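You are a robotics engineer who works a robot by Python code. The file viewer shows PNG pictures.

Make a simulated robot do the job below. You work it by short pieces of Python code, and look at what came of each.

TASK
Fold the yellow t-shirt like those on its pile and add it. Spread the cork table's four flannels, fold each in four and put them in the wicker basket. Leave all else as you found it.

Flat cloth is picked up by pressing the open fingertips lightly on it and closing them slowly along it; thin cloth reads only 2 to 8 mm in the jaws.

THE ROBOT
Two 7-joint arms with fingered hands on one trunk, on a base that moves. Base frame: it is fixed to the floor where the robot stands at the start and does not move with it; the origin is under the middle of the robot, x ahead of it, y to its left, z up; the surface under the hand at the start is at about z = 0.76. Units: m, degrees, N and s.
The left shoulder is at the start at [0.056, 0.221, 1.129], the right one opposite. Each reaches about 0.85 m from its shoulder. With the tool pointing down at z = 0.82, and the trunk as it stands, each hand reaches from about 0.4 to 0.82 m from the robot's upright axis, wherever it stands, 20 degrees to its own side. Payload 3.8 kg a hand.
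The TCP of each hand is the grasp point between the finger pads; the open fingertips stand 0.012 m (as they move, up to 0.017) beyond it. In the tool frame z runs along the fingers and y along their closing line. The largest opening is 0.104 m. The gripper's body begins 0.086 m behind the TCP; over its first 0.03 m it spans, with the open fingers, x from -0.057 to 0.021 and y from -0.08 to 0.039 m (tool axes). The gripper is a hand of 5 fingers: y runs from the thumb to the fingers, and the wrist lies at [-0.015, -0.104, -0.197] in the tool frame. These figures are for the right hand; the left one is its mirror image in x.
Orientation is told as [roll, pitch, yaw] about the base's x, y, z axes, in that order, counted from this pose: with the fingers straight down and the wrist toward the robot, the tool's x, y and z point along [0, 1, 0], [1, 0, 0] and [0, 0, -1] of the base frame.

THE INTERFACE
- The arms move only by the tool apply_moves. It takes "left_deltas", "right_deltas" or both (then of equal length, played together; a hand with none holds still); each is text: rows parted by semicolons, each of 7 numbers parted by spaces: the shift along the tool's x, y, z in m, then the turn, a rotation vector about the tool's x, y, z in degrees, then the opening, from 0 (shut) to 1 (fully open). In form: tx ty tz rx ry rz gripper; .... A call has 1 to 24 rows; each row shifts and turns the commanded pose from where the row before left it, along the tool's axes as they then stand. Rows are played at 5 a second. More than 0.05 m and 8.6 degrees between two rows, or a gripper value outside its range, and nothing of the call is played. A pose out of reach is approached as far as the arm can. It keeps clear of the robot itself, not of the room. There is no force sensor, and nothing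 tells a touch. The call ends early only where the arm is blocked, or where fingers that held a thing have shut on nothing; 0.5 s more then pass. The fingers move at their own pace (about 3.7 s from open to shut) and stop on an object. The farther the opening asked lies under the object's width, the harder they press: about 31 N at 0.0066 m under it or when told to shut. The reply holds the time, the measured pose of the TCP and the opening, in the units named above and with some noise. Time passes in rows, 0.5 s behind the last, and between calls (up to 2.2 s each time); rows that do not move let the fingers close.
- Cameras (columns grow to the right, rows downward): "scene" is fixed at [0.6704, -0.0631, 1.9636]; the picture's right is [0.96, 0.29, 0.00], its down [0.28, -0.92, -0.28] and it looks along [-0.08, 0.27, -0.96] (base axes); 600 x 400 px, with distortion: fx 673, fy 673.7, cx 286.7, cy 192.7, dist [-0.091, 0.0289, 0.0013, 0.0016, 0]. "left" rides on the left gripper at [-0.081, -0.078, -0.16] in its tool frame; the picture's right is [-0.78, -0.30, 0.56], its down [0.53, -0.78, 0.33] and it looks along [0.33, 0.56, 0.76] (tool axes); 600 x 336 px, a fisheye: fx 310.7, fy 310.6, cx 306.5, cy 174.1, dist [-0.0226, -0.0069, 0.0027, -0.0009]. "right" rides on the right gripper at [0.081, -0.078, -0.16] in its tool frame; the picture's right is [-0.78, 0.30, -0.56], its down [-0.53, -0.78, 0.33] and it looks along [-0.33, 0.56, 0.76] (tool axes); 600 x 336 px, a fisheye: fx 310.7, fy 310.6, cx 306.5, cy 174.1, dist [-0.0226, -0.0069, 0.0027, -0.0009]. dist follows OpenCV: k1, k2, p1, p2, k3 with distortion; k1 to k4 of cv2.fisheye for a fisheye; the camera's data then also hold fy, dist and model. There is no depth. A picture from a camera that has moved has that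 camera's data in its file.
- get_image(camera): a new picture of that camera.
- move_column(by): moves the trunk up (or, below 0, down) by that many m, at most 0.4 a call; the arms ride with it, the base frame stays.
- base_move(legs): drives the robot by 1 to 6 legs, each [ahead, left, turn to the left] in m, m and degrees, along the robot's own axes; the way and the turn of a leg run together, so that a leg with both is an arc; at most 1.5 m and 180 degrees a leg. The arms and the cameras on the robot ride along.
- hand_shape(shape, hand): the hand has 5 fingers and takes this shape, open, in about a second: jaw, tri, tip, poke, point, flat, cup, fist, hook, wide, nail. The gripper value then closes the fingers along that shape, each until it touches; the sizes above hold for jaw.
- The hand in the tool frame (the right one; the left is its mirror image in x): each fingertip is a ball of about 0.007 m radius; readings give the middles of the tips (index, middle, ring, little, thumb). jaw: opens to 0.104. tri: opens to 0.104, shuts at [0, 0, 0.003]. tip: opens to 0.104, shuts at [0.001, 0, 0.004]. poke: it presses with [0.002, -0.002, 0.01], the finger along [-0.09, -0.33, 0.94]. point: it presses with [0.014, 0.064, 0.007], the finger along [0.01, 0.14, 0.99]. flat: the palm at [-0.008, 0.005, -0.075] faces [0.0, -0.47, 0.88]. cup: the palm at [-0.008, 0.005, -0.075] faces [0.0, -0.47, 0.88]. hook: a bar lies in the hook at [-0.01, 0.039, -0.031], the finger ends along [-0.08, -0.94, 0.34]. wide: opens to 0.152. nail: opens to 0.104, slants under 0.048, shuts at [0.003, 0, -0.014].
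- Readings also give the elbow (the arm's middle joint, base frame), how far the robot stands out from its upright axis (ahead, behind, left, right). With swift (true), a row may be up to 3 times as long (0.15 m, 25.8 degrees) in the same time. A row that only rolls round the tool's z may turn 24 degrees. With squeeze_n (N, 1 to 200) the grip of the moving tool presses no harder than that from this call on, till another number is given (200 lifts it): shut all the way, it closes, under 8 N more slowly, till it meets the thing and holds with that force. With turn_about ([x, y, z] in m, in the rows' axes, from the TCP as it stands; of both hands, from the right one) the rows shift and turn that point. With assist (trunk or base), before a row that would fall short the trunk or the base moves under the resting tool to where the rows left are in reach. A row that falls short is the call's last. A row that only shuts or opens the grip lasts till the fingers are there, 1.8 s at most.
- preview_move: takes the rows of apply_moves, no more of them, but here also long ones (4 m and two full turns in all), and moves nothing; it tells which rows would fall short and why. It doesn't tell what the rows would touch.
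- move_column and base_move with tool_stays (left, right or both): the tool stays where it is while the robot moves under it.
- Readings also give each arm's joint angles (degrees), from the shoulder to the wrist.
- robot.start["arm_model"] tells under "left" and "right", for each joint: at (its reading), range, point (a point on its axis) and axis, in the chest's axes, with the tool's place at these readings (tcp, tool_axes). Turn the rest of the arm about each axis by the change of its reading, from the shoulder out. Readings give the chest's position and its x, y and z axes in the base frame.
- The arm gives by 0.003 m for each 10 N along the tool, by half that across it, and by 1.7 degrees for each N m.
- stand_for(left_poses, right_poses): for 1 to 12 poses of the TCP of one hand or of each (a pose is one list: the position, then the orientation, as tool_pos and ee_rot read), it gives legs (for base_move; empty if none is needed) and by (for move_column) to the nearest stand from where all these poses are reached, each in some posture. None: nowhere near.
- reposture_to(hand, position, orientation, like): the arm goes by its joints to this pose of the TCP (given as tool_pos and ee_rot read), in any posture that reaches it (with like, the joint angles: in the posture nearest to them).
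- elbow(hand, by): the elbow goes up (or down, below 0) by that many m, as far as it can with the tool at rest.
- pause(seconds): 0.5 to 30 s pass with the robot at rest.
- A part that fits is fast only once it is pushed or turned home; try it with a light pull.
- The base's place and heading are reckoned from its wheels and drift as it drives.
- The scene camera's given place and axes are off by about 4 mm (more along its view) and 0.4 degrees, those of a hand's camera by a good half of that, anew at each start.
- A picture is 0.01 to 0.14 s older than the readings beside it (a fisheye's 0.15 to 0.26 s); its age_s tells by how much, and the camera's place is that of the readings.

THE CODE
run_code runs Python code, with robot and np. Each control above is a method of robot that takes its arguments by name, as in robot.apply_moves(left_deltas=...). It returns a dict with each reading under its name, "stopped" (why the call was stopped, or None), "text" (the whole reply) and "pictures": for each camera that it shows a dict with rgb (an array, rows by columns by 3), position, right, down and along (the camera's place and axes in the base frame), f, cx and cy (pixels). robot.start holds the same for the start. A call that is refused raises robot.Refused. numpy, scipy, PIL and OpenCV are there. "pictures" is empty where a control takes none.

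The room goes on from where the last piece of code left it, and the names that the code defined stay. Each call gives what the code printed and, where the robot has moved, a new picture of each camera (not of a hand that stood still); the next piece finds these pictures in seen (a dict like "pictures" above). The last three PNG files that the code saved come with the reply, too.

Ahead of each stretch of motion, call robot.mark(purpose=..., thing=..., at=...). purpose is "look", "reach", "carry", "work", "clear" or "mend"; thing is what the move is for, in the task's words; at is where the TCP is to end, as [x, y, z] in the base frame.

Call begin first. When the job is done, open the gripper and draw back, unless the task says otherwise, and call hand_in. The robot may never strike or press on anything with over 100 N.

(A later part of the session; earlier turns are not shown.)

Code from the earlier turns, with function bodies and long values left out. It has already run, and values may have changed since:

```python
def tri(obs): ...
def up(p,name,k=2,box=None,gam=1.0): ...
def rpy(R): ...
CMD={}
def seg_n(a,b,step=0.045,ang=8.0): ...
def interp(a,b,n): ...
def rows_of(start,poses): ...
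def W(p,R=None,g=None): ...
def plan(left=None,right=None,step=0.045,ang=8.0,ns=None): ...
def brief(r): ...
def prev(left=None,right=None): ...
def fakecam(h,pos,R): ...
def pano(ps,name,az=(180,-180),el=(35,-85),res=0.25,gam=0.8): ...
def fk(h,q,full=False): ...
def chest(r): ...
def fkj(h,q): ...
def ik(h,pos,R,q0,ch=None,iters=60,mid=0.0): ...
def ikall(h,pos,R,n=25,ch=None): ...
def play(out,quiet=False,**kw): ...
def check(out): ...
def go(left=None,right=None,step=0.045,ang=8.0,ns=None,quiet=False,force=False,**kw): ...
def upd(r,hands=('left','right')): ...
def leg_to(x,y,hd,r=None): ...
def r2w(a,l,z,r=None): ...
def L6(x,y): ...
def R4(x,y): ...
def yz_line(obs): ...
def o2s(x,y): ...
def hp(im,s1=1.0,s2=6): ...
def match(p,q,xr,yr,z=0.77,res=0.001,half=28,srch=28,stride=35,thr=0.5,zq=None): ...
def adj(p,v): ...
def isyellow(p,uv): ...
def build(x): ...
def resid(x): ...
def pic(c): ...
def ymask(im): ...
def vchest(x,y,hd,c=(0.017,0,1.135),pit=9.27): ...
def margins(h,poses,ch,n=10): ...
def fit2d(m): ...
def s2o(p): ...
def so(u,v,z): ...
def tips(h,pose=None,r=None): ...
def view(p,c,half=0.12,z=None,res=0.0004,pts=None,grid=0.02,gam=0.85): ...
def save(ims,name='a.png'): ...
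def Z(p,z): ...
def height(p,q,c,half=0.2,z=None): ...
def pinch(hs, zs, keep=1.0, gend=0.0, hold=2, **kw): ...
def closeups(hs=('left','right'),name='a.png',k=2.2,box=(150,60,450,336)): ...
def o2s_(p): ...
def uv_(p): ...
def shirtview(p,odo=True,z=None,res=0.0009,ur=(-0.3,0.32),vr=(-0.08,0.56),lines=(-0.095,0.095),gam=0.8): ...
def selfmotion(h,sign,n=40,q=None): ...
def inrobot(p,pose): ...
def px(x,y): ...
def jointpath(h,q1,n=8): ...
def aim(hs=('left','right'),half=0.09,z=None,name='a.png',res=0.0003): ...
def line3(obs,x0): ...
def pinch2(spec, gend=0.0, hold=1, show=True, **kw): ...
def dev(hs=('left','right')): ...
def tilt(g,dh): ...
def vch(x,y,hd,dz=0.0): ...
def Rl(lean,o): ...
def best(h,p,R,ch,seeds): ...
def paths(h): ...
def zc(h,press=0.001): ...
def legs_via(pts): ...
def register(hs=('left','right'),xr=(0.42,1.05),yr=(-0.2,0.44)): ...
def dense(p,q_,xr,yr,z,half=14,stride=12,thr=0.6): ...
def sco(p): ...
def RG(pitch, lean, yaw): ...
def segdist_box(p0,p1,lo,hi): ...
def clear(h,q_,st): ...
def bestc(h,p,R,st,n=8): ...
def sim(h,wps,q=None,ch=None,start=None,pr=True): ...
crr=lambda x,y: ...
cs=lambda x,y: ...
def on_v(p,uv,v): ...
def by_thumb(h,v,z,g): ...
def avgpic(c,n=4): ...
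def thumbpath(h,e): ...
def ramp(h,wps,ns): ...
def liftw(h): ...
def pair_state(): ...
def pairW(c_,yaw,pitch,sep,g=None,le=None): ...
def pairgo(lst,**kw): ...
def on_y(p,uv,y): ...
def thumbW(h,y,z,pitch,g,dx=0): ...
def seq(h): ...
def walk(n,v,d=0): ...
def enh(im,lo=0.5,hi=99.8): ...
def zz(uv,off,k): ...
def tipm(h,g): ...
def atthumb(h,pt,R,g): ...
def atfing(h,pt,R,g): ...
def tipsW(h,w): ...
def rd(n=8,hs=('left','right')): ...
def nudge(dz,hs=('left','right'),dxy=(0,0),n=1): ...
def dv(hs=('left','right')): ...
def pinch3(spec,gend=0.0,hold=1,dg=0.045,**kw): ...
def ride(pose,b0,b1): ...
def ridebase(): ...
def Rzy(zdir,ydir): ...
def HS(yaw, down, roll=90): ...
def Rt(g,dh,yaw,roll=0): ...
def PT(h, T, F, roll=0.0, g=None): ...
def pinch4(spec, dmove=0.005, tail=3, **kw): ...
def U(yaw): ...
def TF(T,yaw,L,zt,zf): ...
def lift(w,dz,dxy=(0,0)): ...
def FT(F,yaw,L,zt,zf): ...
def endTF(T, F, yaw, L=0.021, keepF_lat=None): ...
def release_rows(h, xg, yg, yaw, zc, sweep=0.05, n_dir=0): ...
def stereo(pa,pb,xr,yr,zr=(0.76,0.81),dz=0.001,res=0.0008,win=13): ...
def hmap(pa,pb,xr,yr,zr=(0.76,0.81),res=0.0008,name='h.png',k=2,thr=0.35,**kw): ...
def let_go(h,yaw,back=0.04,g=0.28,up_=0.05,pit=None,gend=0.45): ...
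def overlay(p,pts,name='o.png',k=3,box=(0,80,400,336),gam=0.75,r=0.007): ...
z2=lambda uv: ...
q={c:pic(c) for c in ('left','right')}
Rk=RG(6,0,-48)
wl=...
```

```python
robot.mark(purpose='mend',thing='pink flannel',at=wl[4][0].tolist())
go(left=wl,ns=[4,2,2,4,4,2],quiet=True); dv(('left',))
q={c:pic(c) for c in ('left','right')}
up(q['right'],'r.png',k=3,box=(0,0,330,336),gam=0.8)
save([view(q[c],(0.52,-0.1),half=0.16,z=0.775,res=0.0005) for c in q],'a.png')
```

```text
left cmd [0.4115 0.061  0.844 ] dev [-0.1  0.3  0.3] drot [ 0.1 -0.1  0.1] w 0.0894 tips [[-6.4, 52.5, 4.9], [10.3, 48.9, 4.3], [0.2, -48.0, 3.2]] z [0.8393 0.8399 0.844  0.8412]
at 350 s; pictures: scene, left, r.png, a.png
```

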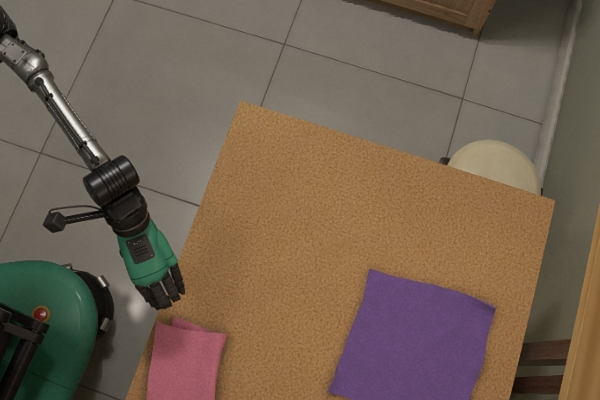

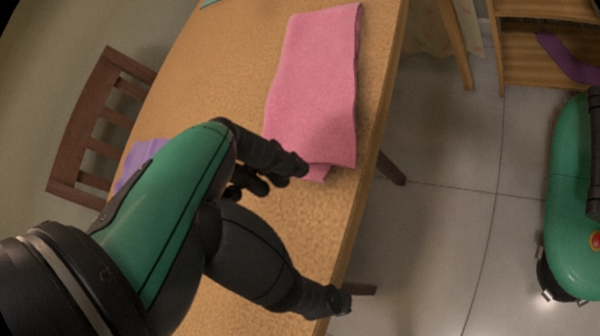

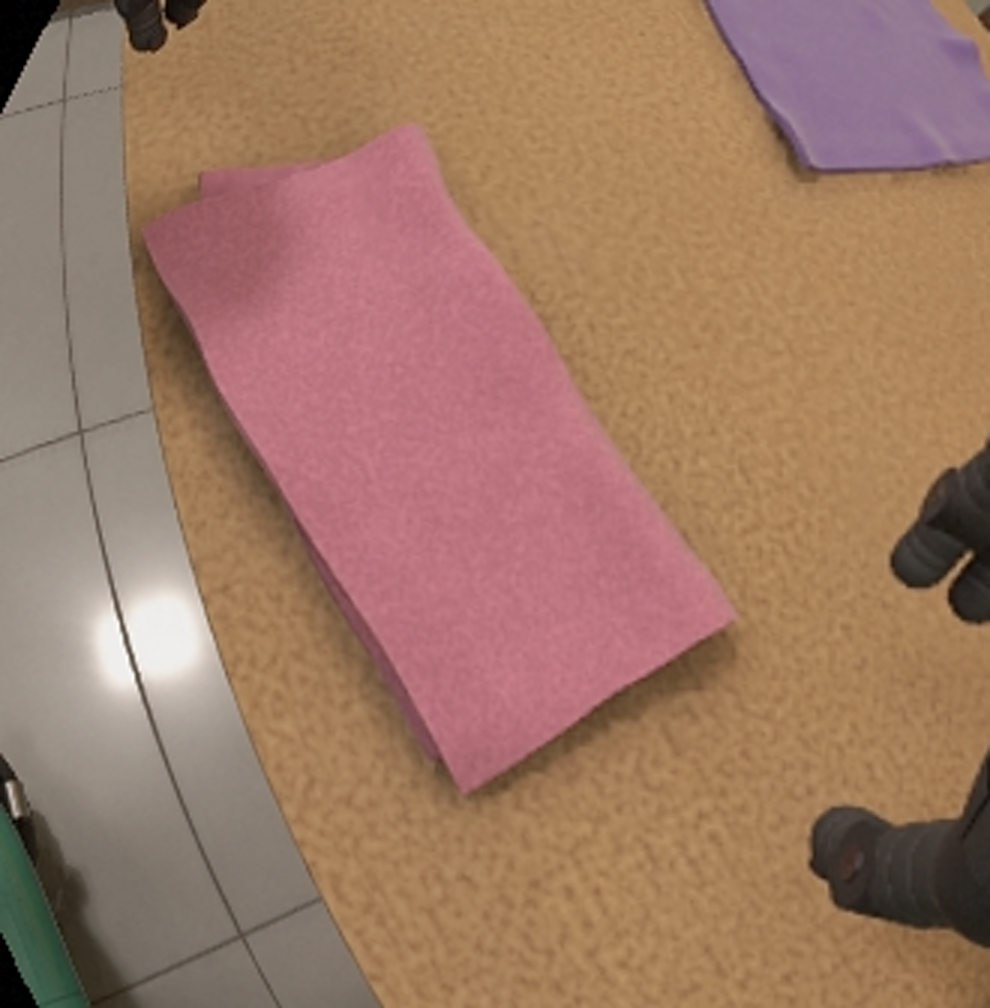

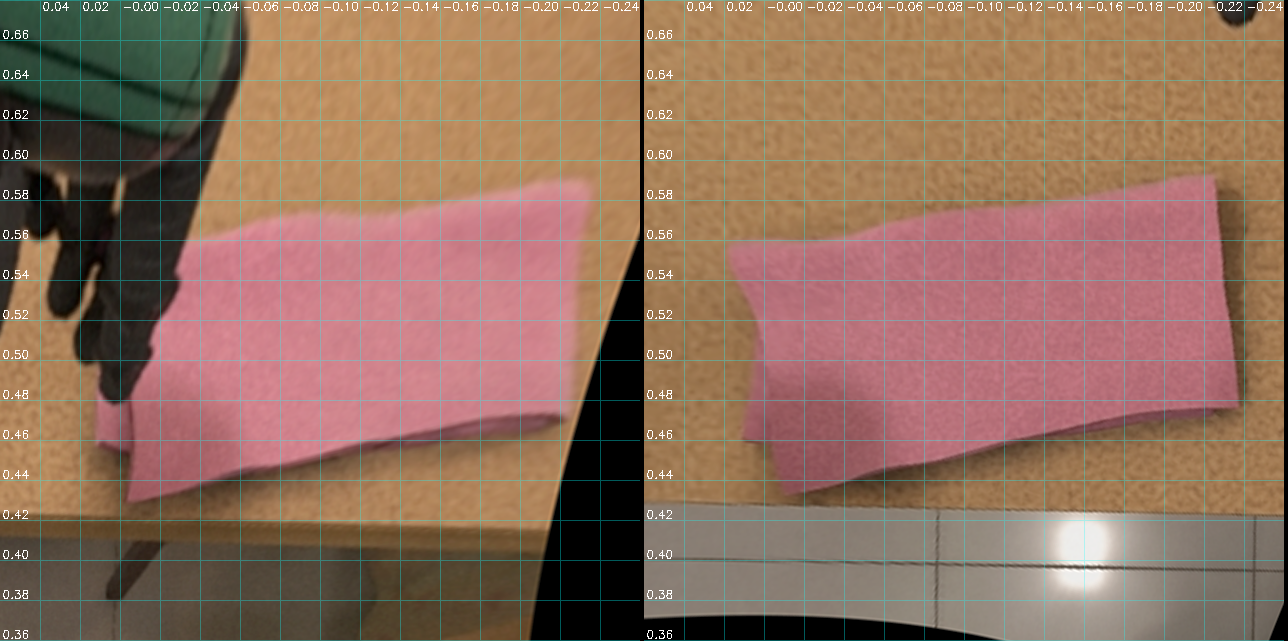

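```python
S_=sco(pic('scene')); L_,R_=q['left'],q['right']
up(S_,'s.png',k=6,box=(120,290,260,400))
for h,yaw in(('left',-81),('left',-70),('right',98),('right',85)):
  for pit in (0,-20):
    print(h,yaw,pit)
    ys=[-0.02,-0.10,-0.2] if h=='left' else [-0.2,-0.1,-0.02]
    sim(h,[W((0.51,y,0.79),(0,pit,yaw),0.3) for y in ys])
print([ (j['range']) for j in robot.start['arm_model']['left']['joints']] if 'joints' in robot.start['arm_model']['left'] else robot.start['arm_model']['left'].keys())
```

```text
left -81 0
   left [ 0.51 -0.02  0.79] [ 79  60 -65  95 105 -68 -50] err 0.000 marg 23 elbow [0.22 0.25 0.98] ymax 0.31
   left [ 0.51 -0.1   0.79] [ 82  51 -68  96  98 -65 -40] err 0.000 marg 47 elbow [0.26 0.22 0.97] ymax 0.24
   left [ 0.51 -0.2   0.79] [ 85  37 -72  92  91 -63 -29] err 0.000 marg 48 elbow [0.3  0.16 0.96] ymax 0.20
left -81 -20
   left [ 0.51 -0.02  0.79] [ 73  66 -66  92 131 -57 -73] err 0.000 marg 21 elbow [0.2  0.27 0.98] ymax 0.31
   left [ 0.51 -0.1   0.79] [ 76  59 -69  96 123 -50 -62] err 0.000 marg 36 elbow [0.23 0.25 0.97] ymax 0.26
   left [ 0.51 -0.2   0.79] [ 81  47 -75  96 112 -42 -48] err 0.000 marg 44 elbow [0.27 0.2  0.96] ymax 0.23
left -70 0
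   left [ 0.51 -0.02  0.79] [ 78  63 -65 100 100 -61 -37] err 0.000 marg 22 elbow [0.21 0.26 0.98] ymax 0.31
   left [ 0.51 -0.1   0.79] [ 81  54 -68 101  91 -60 -25] err 0.000 marg 42 elbow [0.25 0.23 0.97] ymax 0.25
   left [ 0.51 -0.2   0.79] [ 84  39 -72  97  82 -60 -13] err 0.000 marg 43 elbow [0.29 0.17 0.96] ymax 0.21
left -70 -20
   left [ 0.51 -0.02  0.79] [ 72  72 -67 100 127 -44 -63] err 0.000 marg 21 elbow [0.17 0.28 0.99] ymax 0.31
   left [ 0.51 -0.1   0.79] [ 76  64 -72 104 114 -38 -48] err 0.000 marg 39 elbow [0.21 0.26 0.97] ymax 0.27
   left [ 0.51 -0.2   0.79] [ 83  50 -79 103  97 -33 -27] err 0.000 marg 39 elbow [0.26 0.22 0.97] ymax 0.25
right 98 0
   right [ 0.51 -0.2   0.79] [102  22 -93  74 119 -63 -60] err 0.000 marg 42 elbow [ 0.3  -0.52  1.02] ymax -0.52
   right [ 0.51 -0.1   0.79] [102   6 -94  62 119 -61 -56] err 0.000 marg 29 elbow [ 0.31 -0.44  1.02] ymax -0.44
   right [ 0.51 -0.02  0.79] [101 -11 -93  43 119 -62 -57] err 0.000 marg 12 elbow [ 0.31 -0.35  1.02] ymax -0.35
right 98 -20
   right [ 0.51 -0.2   0.79] [ 90  28 -83  72 132 -61 -76] err 0.000 marg 32 elbow [ 0.28 -0.55  0.97] ymax -0.55
   right [ 0.51 -0.1   0.79] [ 91  14 -85  64 129 -56 -71] err 0.000 marg 33 elbow [ 0.3  -0.48  0.97] ymax -0.48
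   right [ 0.51 -0.02  0.79] [ 92  -1 -85  51 129 -54 -70] err 0.000 marg 22 elbow [ 0.31 -0.41  0.97] ymax -0.41
right 85 0
   right [ 0.51 -0.2   0.79] [104  27 -96  81 114 -53 -43] err 0.000 marg 42 elbow [ 0.29 -0.54  1.03] ymax -0.54
   right [ 0.51 -0.1   0.79] [104  10 -97  71 112 -51 -37] err 0.000 marg 33 elbow [ 0.31 -0.46  1.03] ymax -0.46
   right [ 0.51 -0.02  0.79] [103  -5 -97  56 113 -52 -37] err 0.000 marg 17 elbow [ 0.31 -0.38  1.02] ymax -0.38
right 85 -20
   right [ 0.51 -0.2   0.79] [ 91  35 -85  84 126 -46 -62] err 0.000 marg 37 elbow [ 0.26 -0.58  0.98] ymax -0.58
   right [ 0.51 -0.1   0.79] [ 93  20 -89  78 122 -40 -54] err 0.000 marg 39 elbow [ 0.29 -0.51  0.98] ymax -0.51
   right [ 0.51 -0.02  0.79] [ 94   7 -91  67 121 -37 -51] err 0.000 marg 29 elbow [ 0.31 -0.44  0.98] ymax -0.44
dict_keys(['at', 'range', 'point', 'axis', 'slides', 'tcp', 'tool_axes'])
at 350 s; pictures: s.png
```

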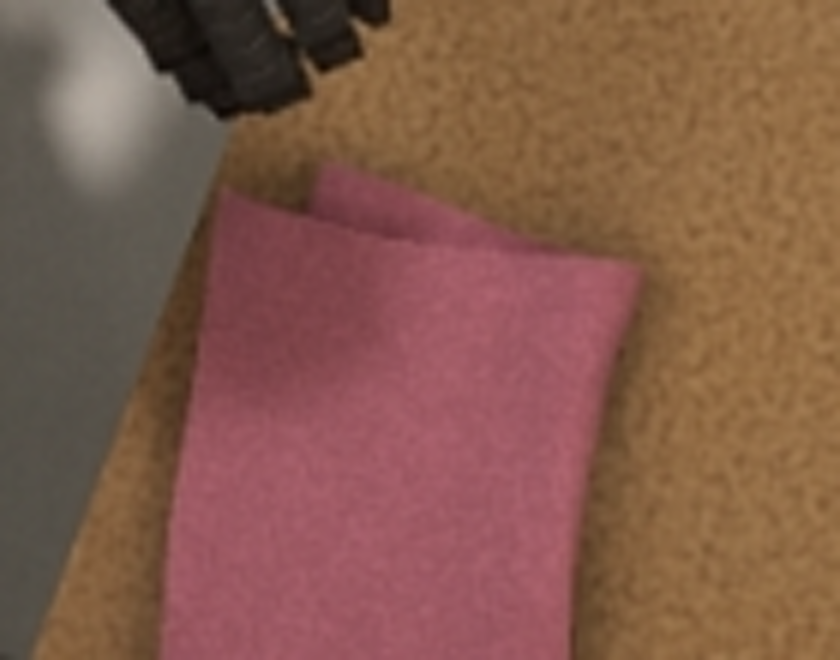

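```python
s6=lambda uv: zz(uv,(120,290),6); r3=lambda uv: zz(uv,(0,0),3)
for n,obs in {'tube left':[(S_,s6((640,268))),(R_,r3((412,125)))],'top left':[(S_,s6((222,186))),(R_,r3((142,228))),(L_,(357,167))],'low left':[(S_,s6((326,163))),(R_,r3((201,172))),(L_,(323,182))],'tube right':[(R_,r3((735,622))),(L_,(290,15))],'top right':[(R_,r3((466,795))),(L_,(360,2.5))]}.items():
    X,e=tri(obs); print(n,X.round(3),e)
```

```text
tube left [0.554 0.011 0.78 ] [array([-0.4, -0.6]), array([0.9, 0.4])]
top left [ 0.431 -0.005  0.77 ] [array([0.6, 1.2]), array([-2.1,  0.3]), array([-1.4,  1.1])]
low left [0.459 0.012 0.774] [array([1. , 0.3]), array([-1.5,  0.2]), array([-0.2, -0.5])]
tube right [ 0.586 -0.227  0.781] [array([-0.8,  0.9]), array([-0.9,  0.1])]
top right [ 0.48  -0.237  0.764] [array([-0.1,  0.1]), array([-0.1,  0.1])]
at 350 s; pictures: none, as the robot has not moved
```

```python
Rk=RG(8,0,-35)
wl=[atfing('left',(0.522,-0.028,0.815),Rk,0.5),atfing('left',(0.524,-0.030,0.7822),Rk,0.5),atfing('left',(0.548,-0.019,0.7822),Rk,0.5),atfing('left',(0.548,-0.019,0.82),Rk,0.5),W((0.52,-0.10,0.87),(0,0,-60),0.35)]
wr=[None,None,None,W((0.55,-0.31,0.90),(0,-6,40),0.5),W((0.56,-0.34,0.90),(0,-6,45),0.5)]
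robot.mark(purpose='mend',thing='pink flannel',at=wl[2][0].tolist())
go(left=wl,right=wr,ns=[4,3,4,2,3],quiet=True); dv()
q={c:pic(c) for c in ('left','right')}
up(q['right'],'r.png',k=3,box=(0,0,330,336),gam=0.8)
save([view(q[c],(0.52,-0.1),half=0.16,z=0.772,res=0.0005) for c in q],'a.png')
```

```text
left cmd [ 0.52 -0.1   0.87] dev [0.  0.6 0.2] drot [0.1 0.  0.2] w 0.0357 tips [[-6.5, 24.6, 3.8], [11.0, 24.9, 3.7], [1.1, -26.8, 2.8]] z [0.8664 0.8665 0.8709 0.8674]
right cmd [ 0.56 -0.34  0.9 ] dev [-0.7 -0.2  0.6] drot [-0.1 -0.1 -0.1] w 0.0513 tips [[6.0, 32.8, 4.4], [-11.3, 33.4, 3.9], [-0.2, -34.7, 3.4]] z [0.8997 0.9003 0.9028 0.8935]
at 354 s; pictures: scene, right, left, r.png, a.png
```

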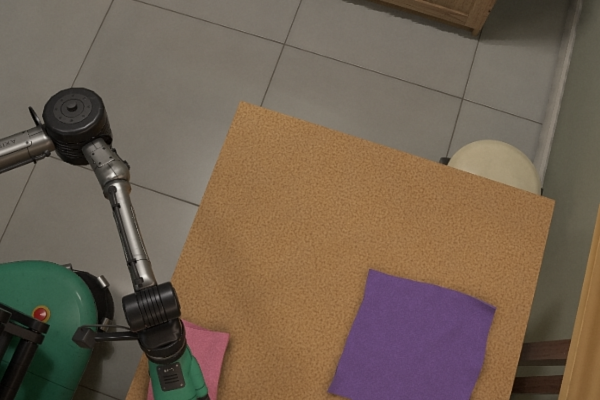

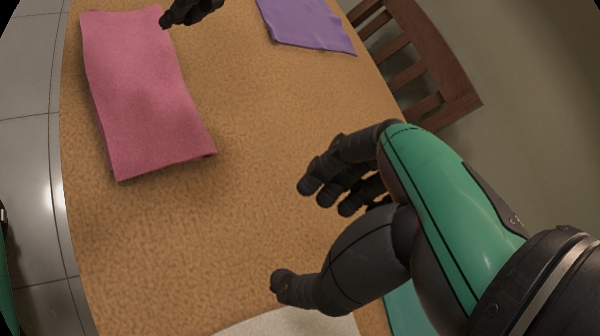

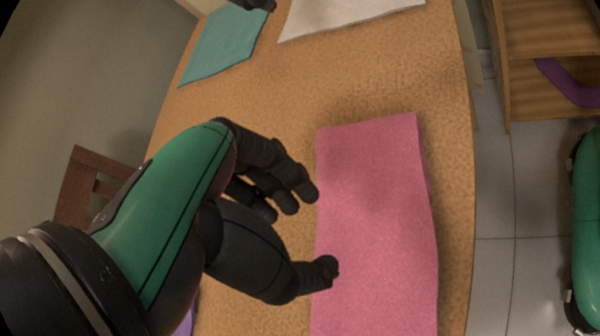

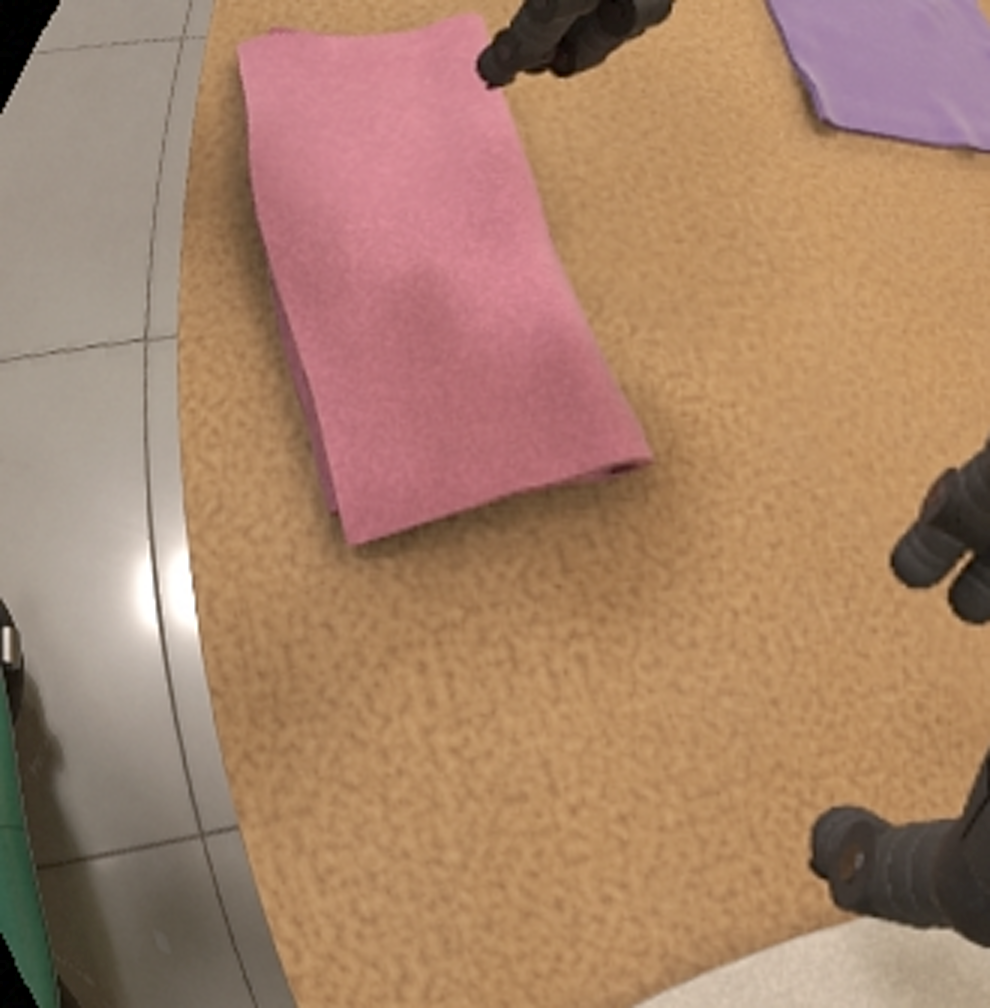

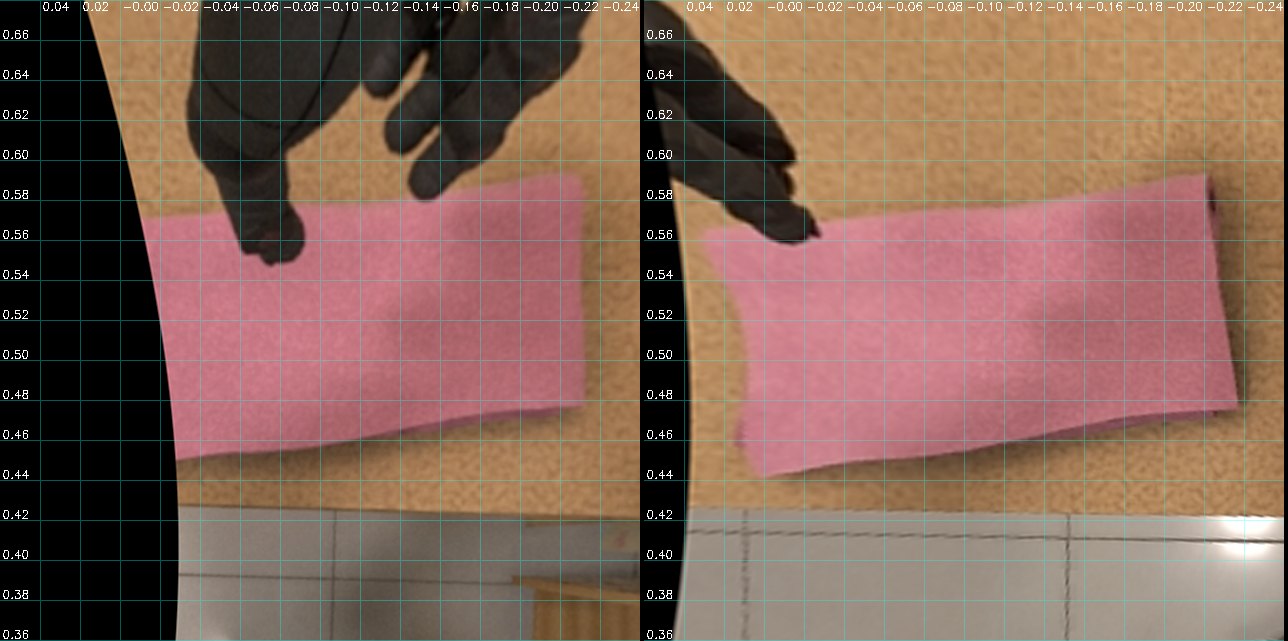

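```python
yw=-82
T0,F0=FT((0.527,-0.2215),yw,0.046,0.7772,0.7770)
w0=PT('left',T0,F0)
robot.mark(purpose='reach',thing='pink flannel',at=w0[0].tolist())
go(left=[lift(w0,0.03),lift(w0,0.003)],ns=[4,2],quiet=True); dv(('left',))
q=aim(('left',),half=0.08,z=0.772)
p=pic('right'); overlay(p,tips('left')[[0,1,2,4]],'o.png',k=4,box=(60,40,300,220))
```

```text
left cmd [ 0.5238 -0.1987  0.7836] dev [-0.3 -0.6 -0.1] drot [-0.1 -0.2  0. ] w 0.0313 tips [[-5.8, 22.3, 4.1], [10.6, 22.7, 3.4], [-0.2, -24.1, 3.0]] z [0.7797 0.7804 0.7837 0.7802]
at 356 s; pictures: scene, left, a.png, o.png
```

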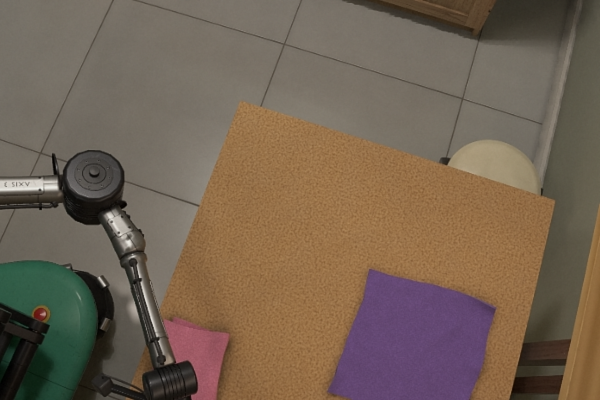

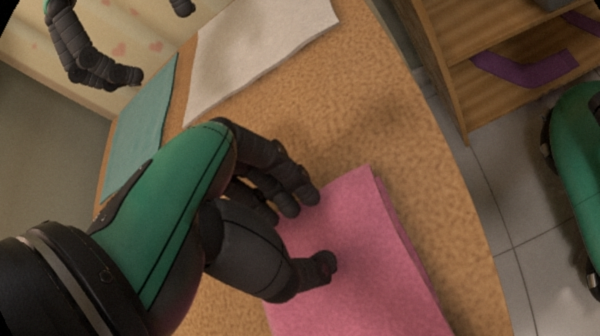

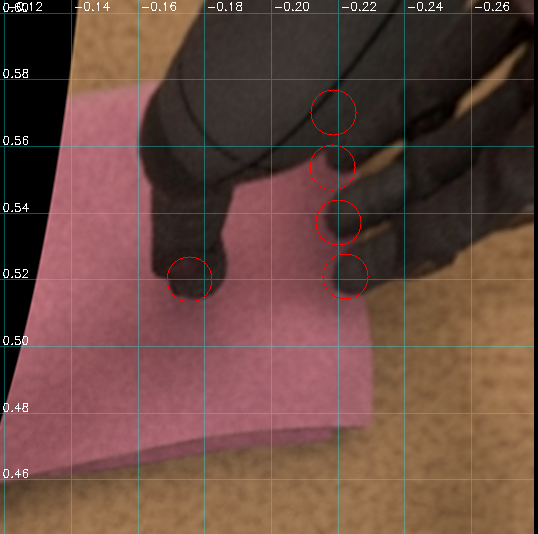

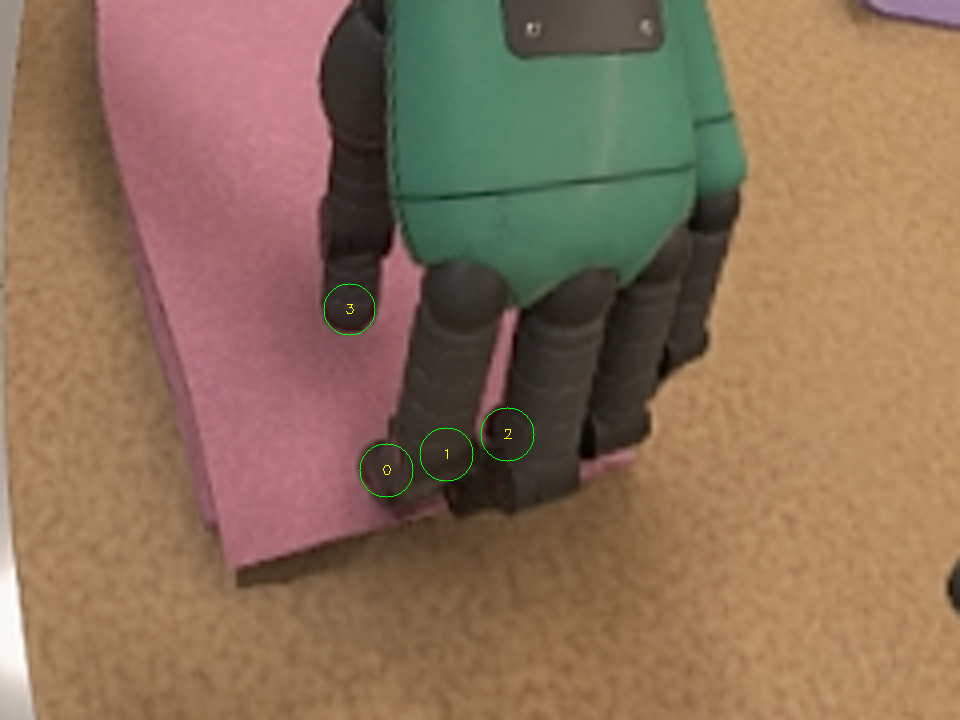

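```python
T0,F0=FT((0.5265,-0.217),yw,0.046,0.7772,0.7770)
w0=PT('left',T0,F0)
go(left=[lift(w0,0.002),w0],ns=[1,1],quiet=True); dv(('left',))
```

```text
left cmd [ 0.5233 -0.1942  0.7806] dev [-0.3 -0.3  0.8] drot [-0.2 -0.1 -0.1] w 0.0316 tips [[-5.8, 22.3, 4.1], [10.6, 22.7, 3.4], [0.1, -22.9, 3.3]] z [0.7777 0.7783 0.7817 0.7777]
at 357 s; pictures: scene, left
```

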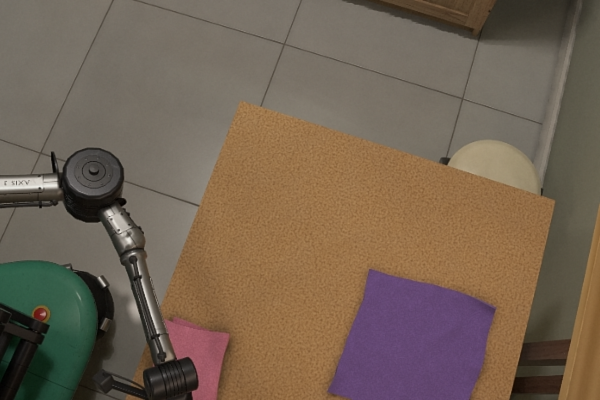

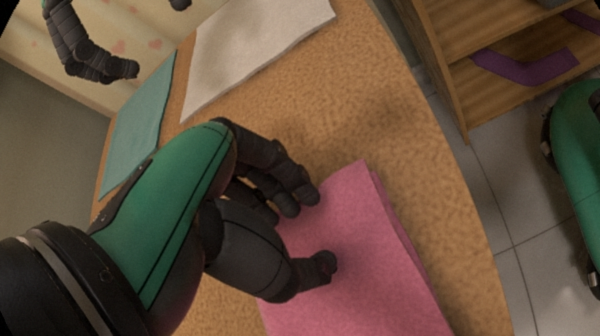

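```python
T0[2]-=0.0004;F0[2]-=0.0006
T1,F1=endTF(T0,F0,yw,0.023,yw)
robot.mark(purpose='work',thing='pink flannel',at=[0.51,-0.05,0.79])
pinch4({'left':(T0,F0,T1,F1)},tail=4,squeeze_n=10)
q={c:pic(c) for c in ('left','right')}
up(q['right'],'r.png',k=4,box=(40,0,300,220),gam=0.8); up(q['left'],'l.png',k=3,box=(200,100,520,336),gam=0.8)
```

```text
left cmd [ 0.5217 -0.1828  0.7799] dev [-0.7 -1.2  1.9] drot [-0.3 -0.1  0. ] w 0.0129 tips [[-5.5, 12.4, 3.5], [10.6, 11.7, 3.1], [-1.2, -7.2, 2.0]] z [0.7784 0.7788 0.7817 0.7797]
at 359 s; pictures: scene, left, r.png, l.png
```

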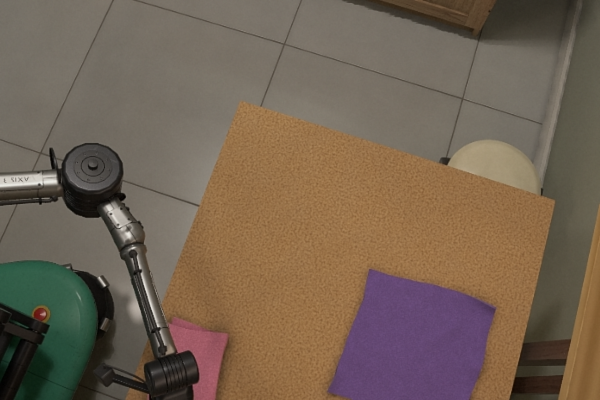

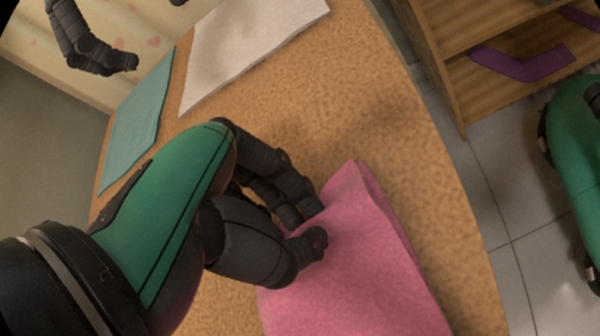

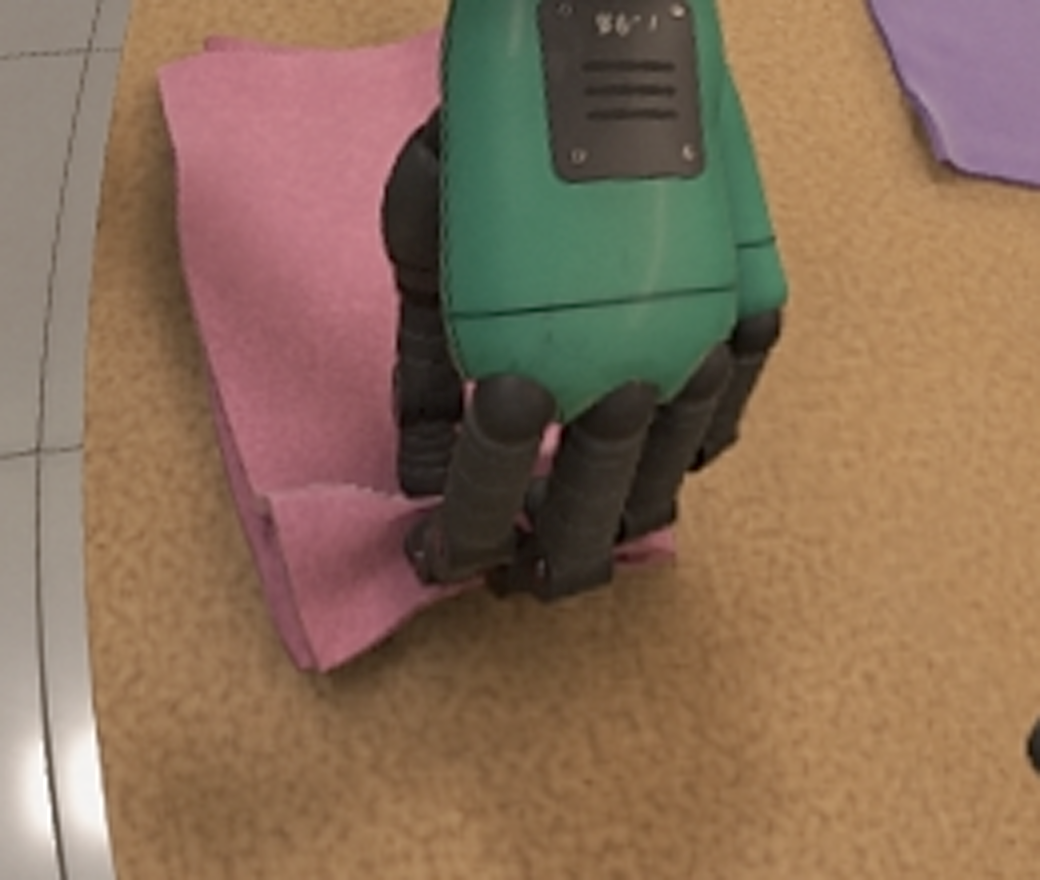

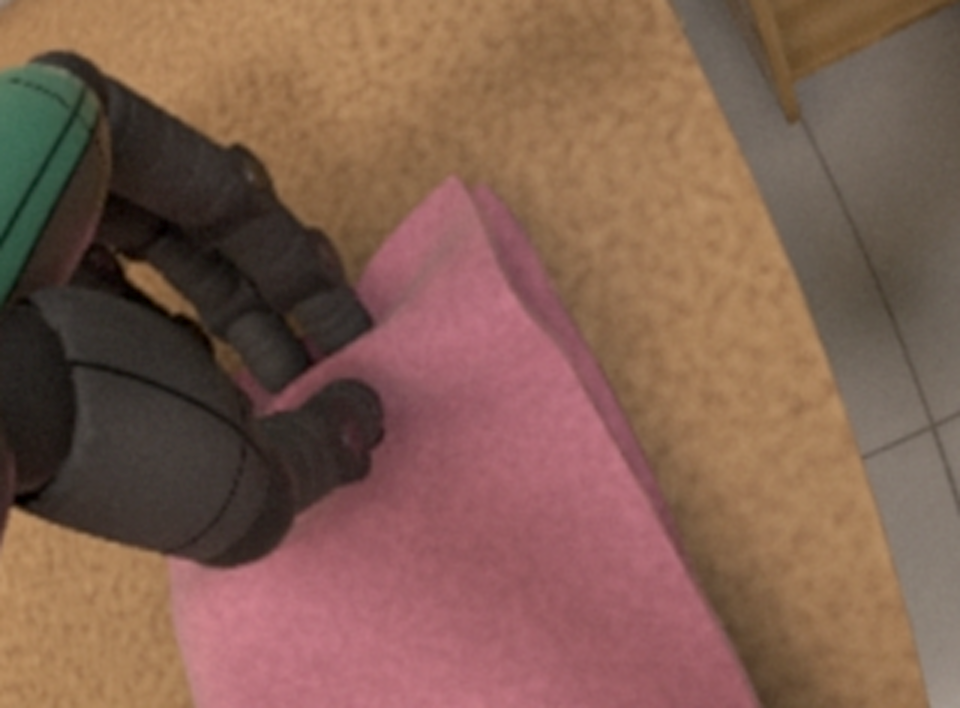

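```python
g0=CMD['left'][0].copy(); ax=U(97)
def arcpt(g0,ax,s,z): return W((g0[0]+ax[0]*s,g0[1]+ax[1]*s,z))
go(left=[arcpt(g0,ax,0.003,0.795),arcpt(g0,ax,0.012,0.816)],ns=[2,2],quiet=True); dv(('left',))
q={c:pic(c) for c in ('left','right')}
up(q['right'],'r.png',k=4,box=(40,0,300,220),gam=0.8); up(q['left'],'l.png',k=3,box=(200,100,520,336),gam=0.8)
```

```text
left cmd [ 0.5202 -0.1709  0.816 ] dev [-0.3  0.3 -0.2] drot [-0.2 -0.2  0. ] w 0.0122 tips [[-5.6, 11.1, 3.3], [10.6, 11.7, 3.1], [-1.2, -7.2, 2.0]] z [0.8126 0.8127 0.8157 0.8138]
at 360 s; pictures: scene, left, r.png, l.png
```

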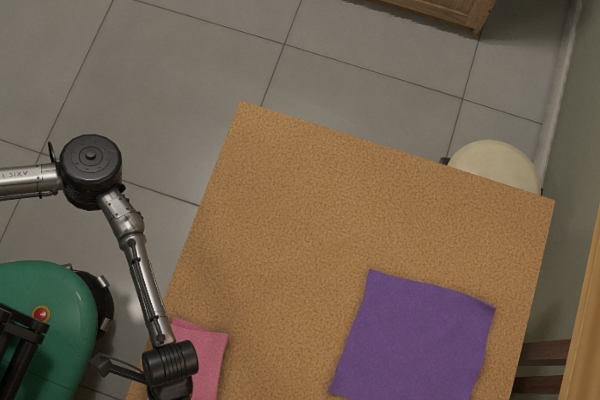

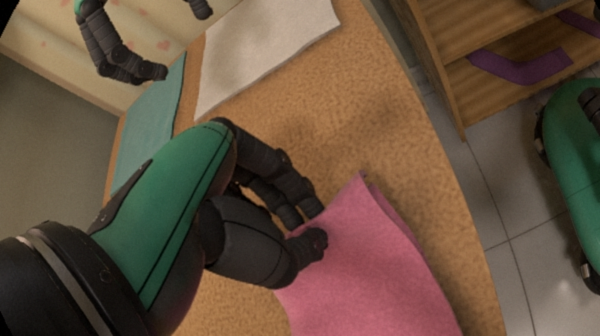

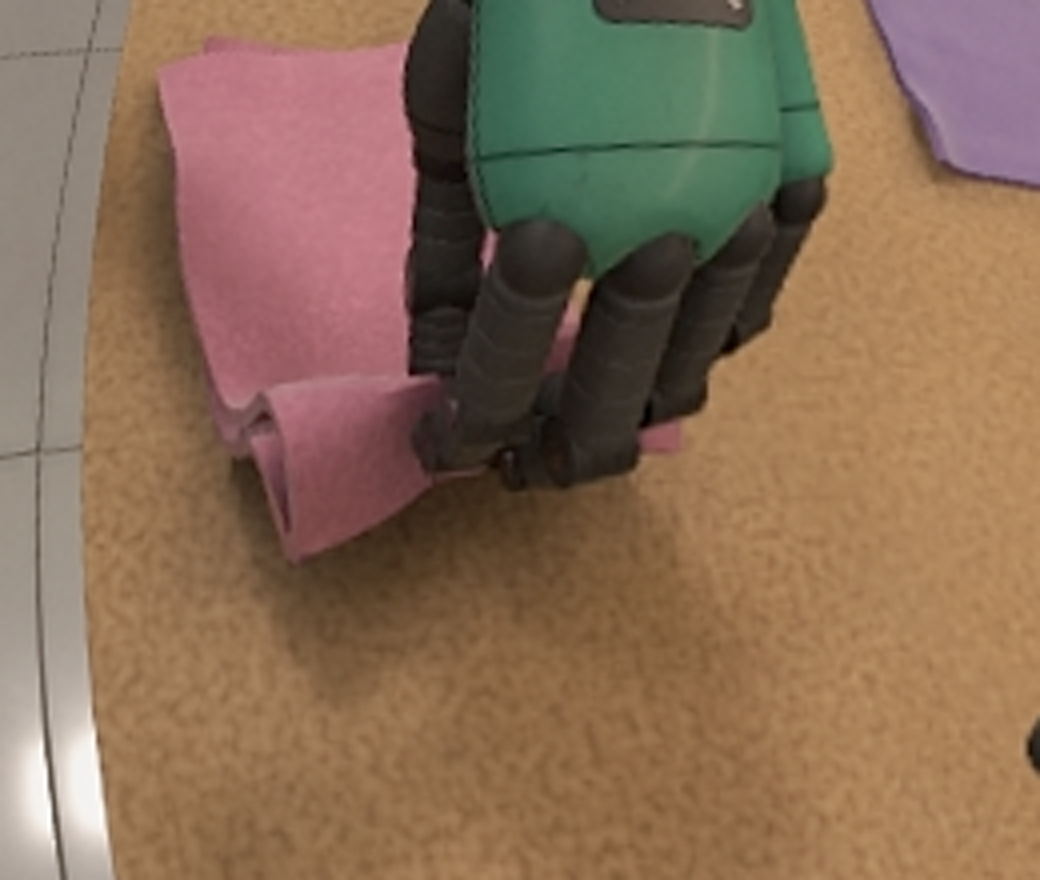

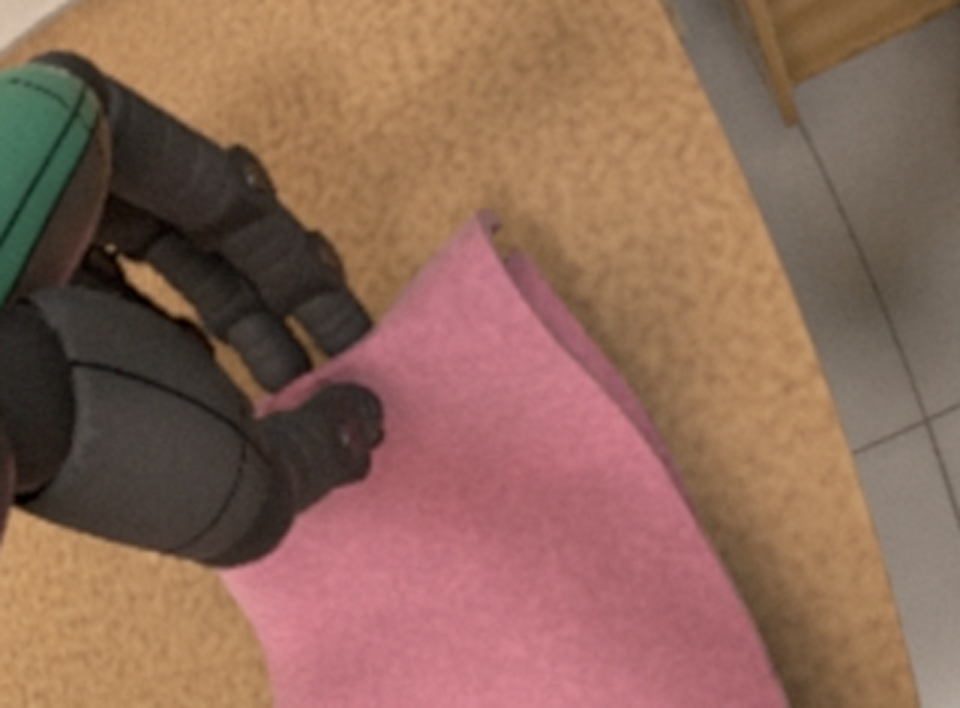

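```python
go(left=[arcpt(g0,ax,0.032,0.833),arcpt(g0,ax,0.068,0.842),arcpt(g0,ax,0.105,0.832),arcpt(g0,ax,0.128,0.815),arcpt(g0,ax,0.138,0.799)],right=[None,W((0.56,-0.31,0.90)),W((0.56,-0.28,0.895)),W((0.56,-0.265,0.89)),W((0.56,-0.26,0.89))],ns=[2,2,2,2,2],quiet=True); dv(('left',))
q={c:pic(c) for c in ('left','right')}
up(q['right'],'r.png',k=4,box=(40,0,300,260),gam=0.8); up(q['left'],'l.png',k=3,box=(200,60,520,336),gam=0.8)
save([view(q[c],(0.51,-0.06),half=0.12,z=0.775,res=0.0004) for c in q],'a.png')
```

```text
left cmd [ 0.5049 -0.0458  0.799 ] dev [-0.3  0.6  0.3] drot [-0.2 -0.1  0. ] w 0.0122 tips [[-5.6, 11.1, 3.3], [10.6, 11.7, 3.1], [-0.7, -7.9, 1.0]] z [0.7961 0.7963 0.7992 0.7982]
at 363 s; pictures: scene, right, left, r.png, l.png, a.png
```

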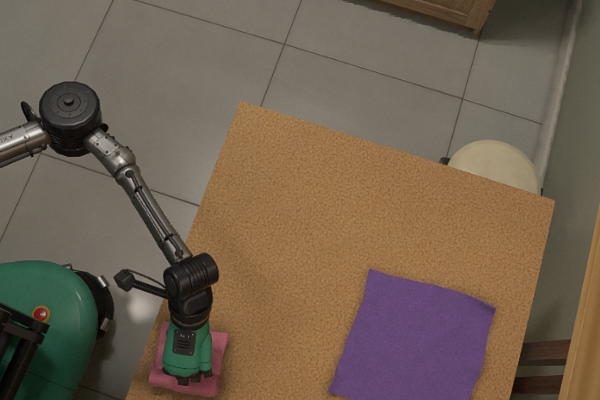

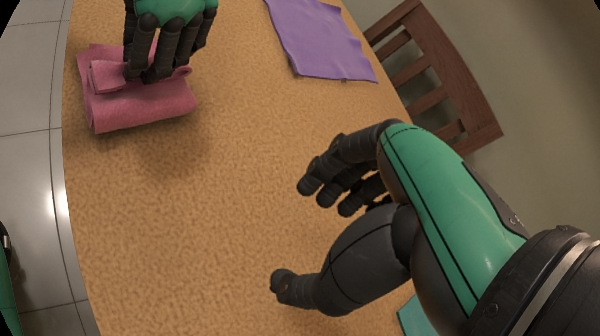

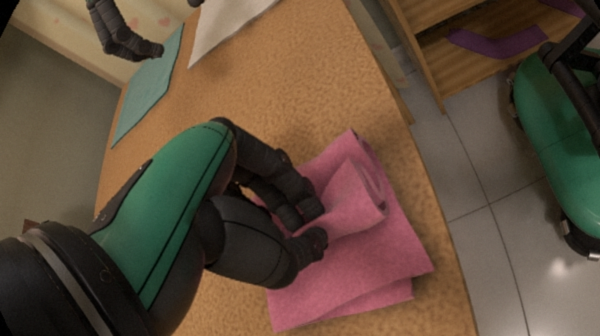

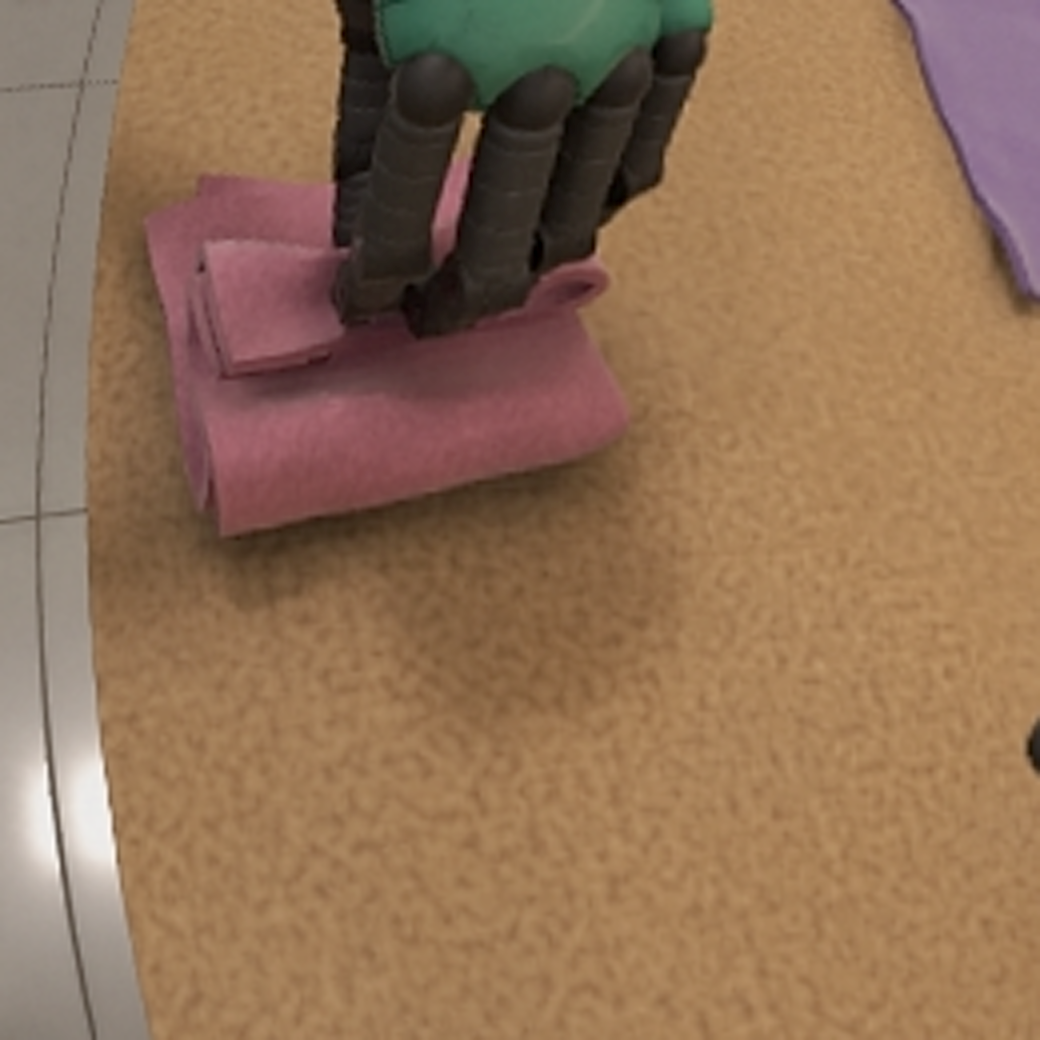

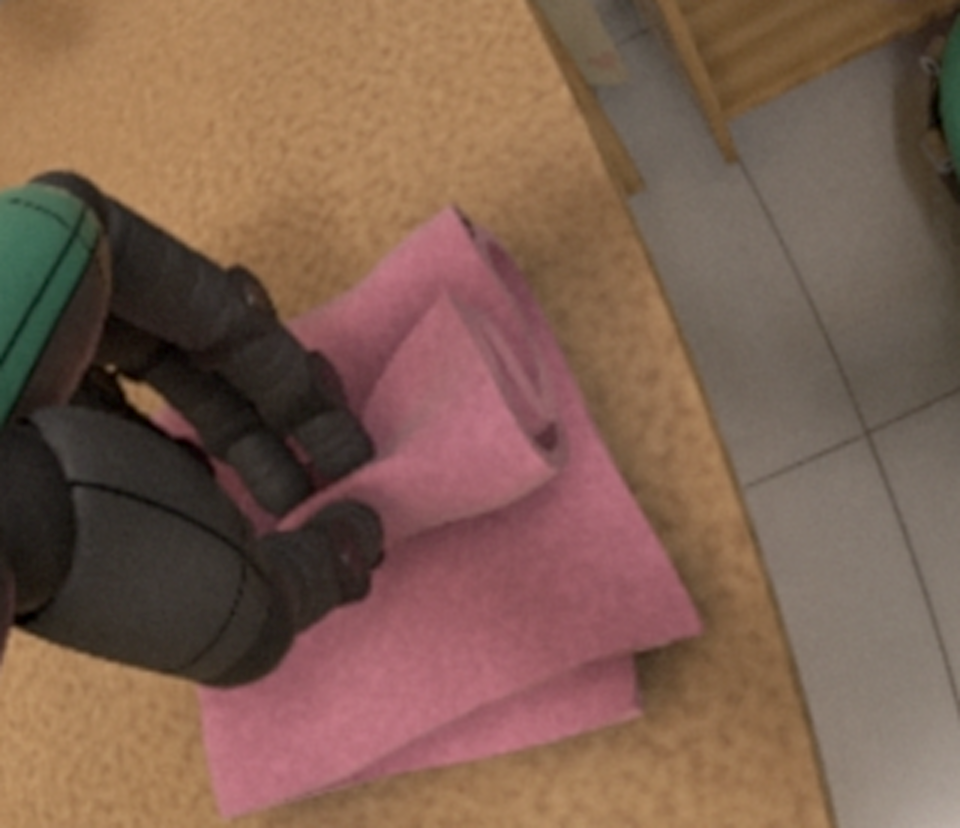

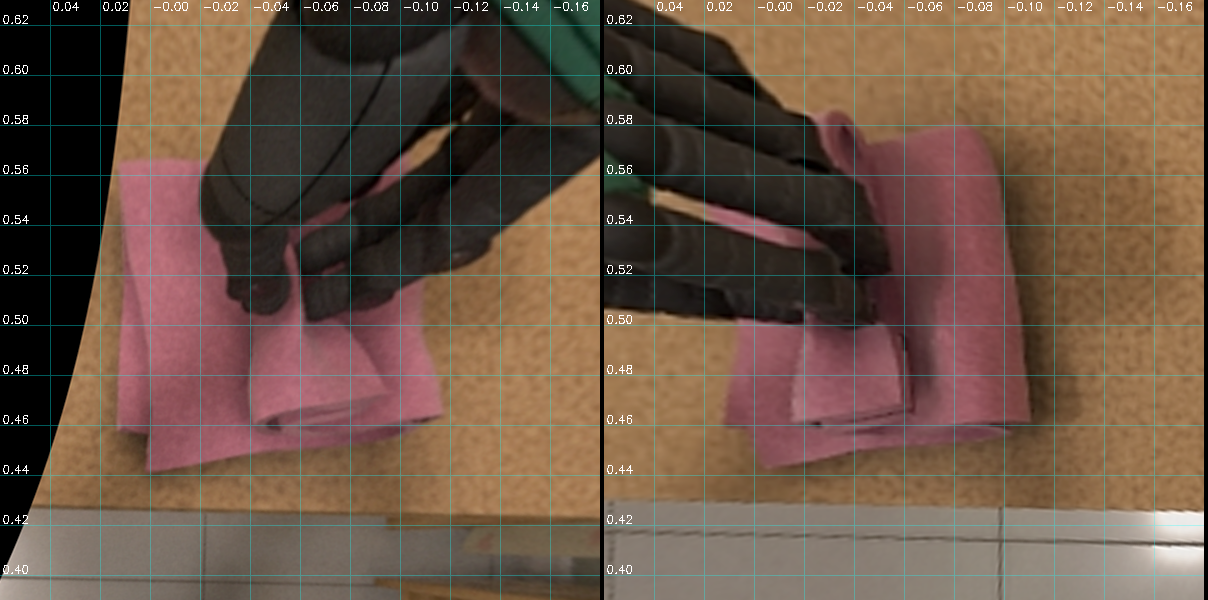

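```python
c=CMD['left'][0].copy()
w1=W(c+[0,0,-0.002],None,0.25); w2=W(c+[0,0.0,0.003],None,0.7)
go(left=[w1,w2],ns=[3,6],quiet=True); dv(('left',))
q={c:pic(c) for c in ('left','right')}
up(q['right'],'r.png',k=4,box=(40,0,300,260),gam=0.8); up(q['left'],'l.png',k=3,box=(200,60,520,336),gam=0.8)
save([view(q[c],(0.51,-0.06),half=0.12,z=0.785,res=0.0004,pts=tips('left')) for c in q],'a.png')
```

```text
left cmd [ 0.5049 -0.0458  0.802 ] dev [-0.4  0.1 -0.2] drot [-0.1 -0.1  0. ] w 0.0741 tips [[-6.9, 44.3, 4.1], [11.0, 42.8, 4.0], [0.3, -43.9, 3.2]] z [0.7979 0.798  0.8019 0.7984]
at 366 s; pictures: scene, left, r.png, l.png, a.png
```

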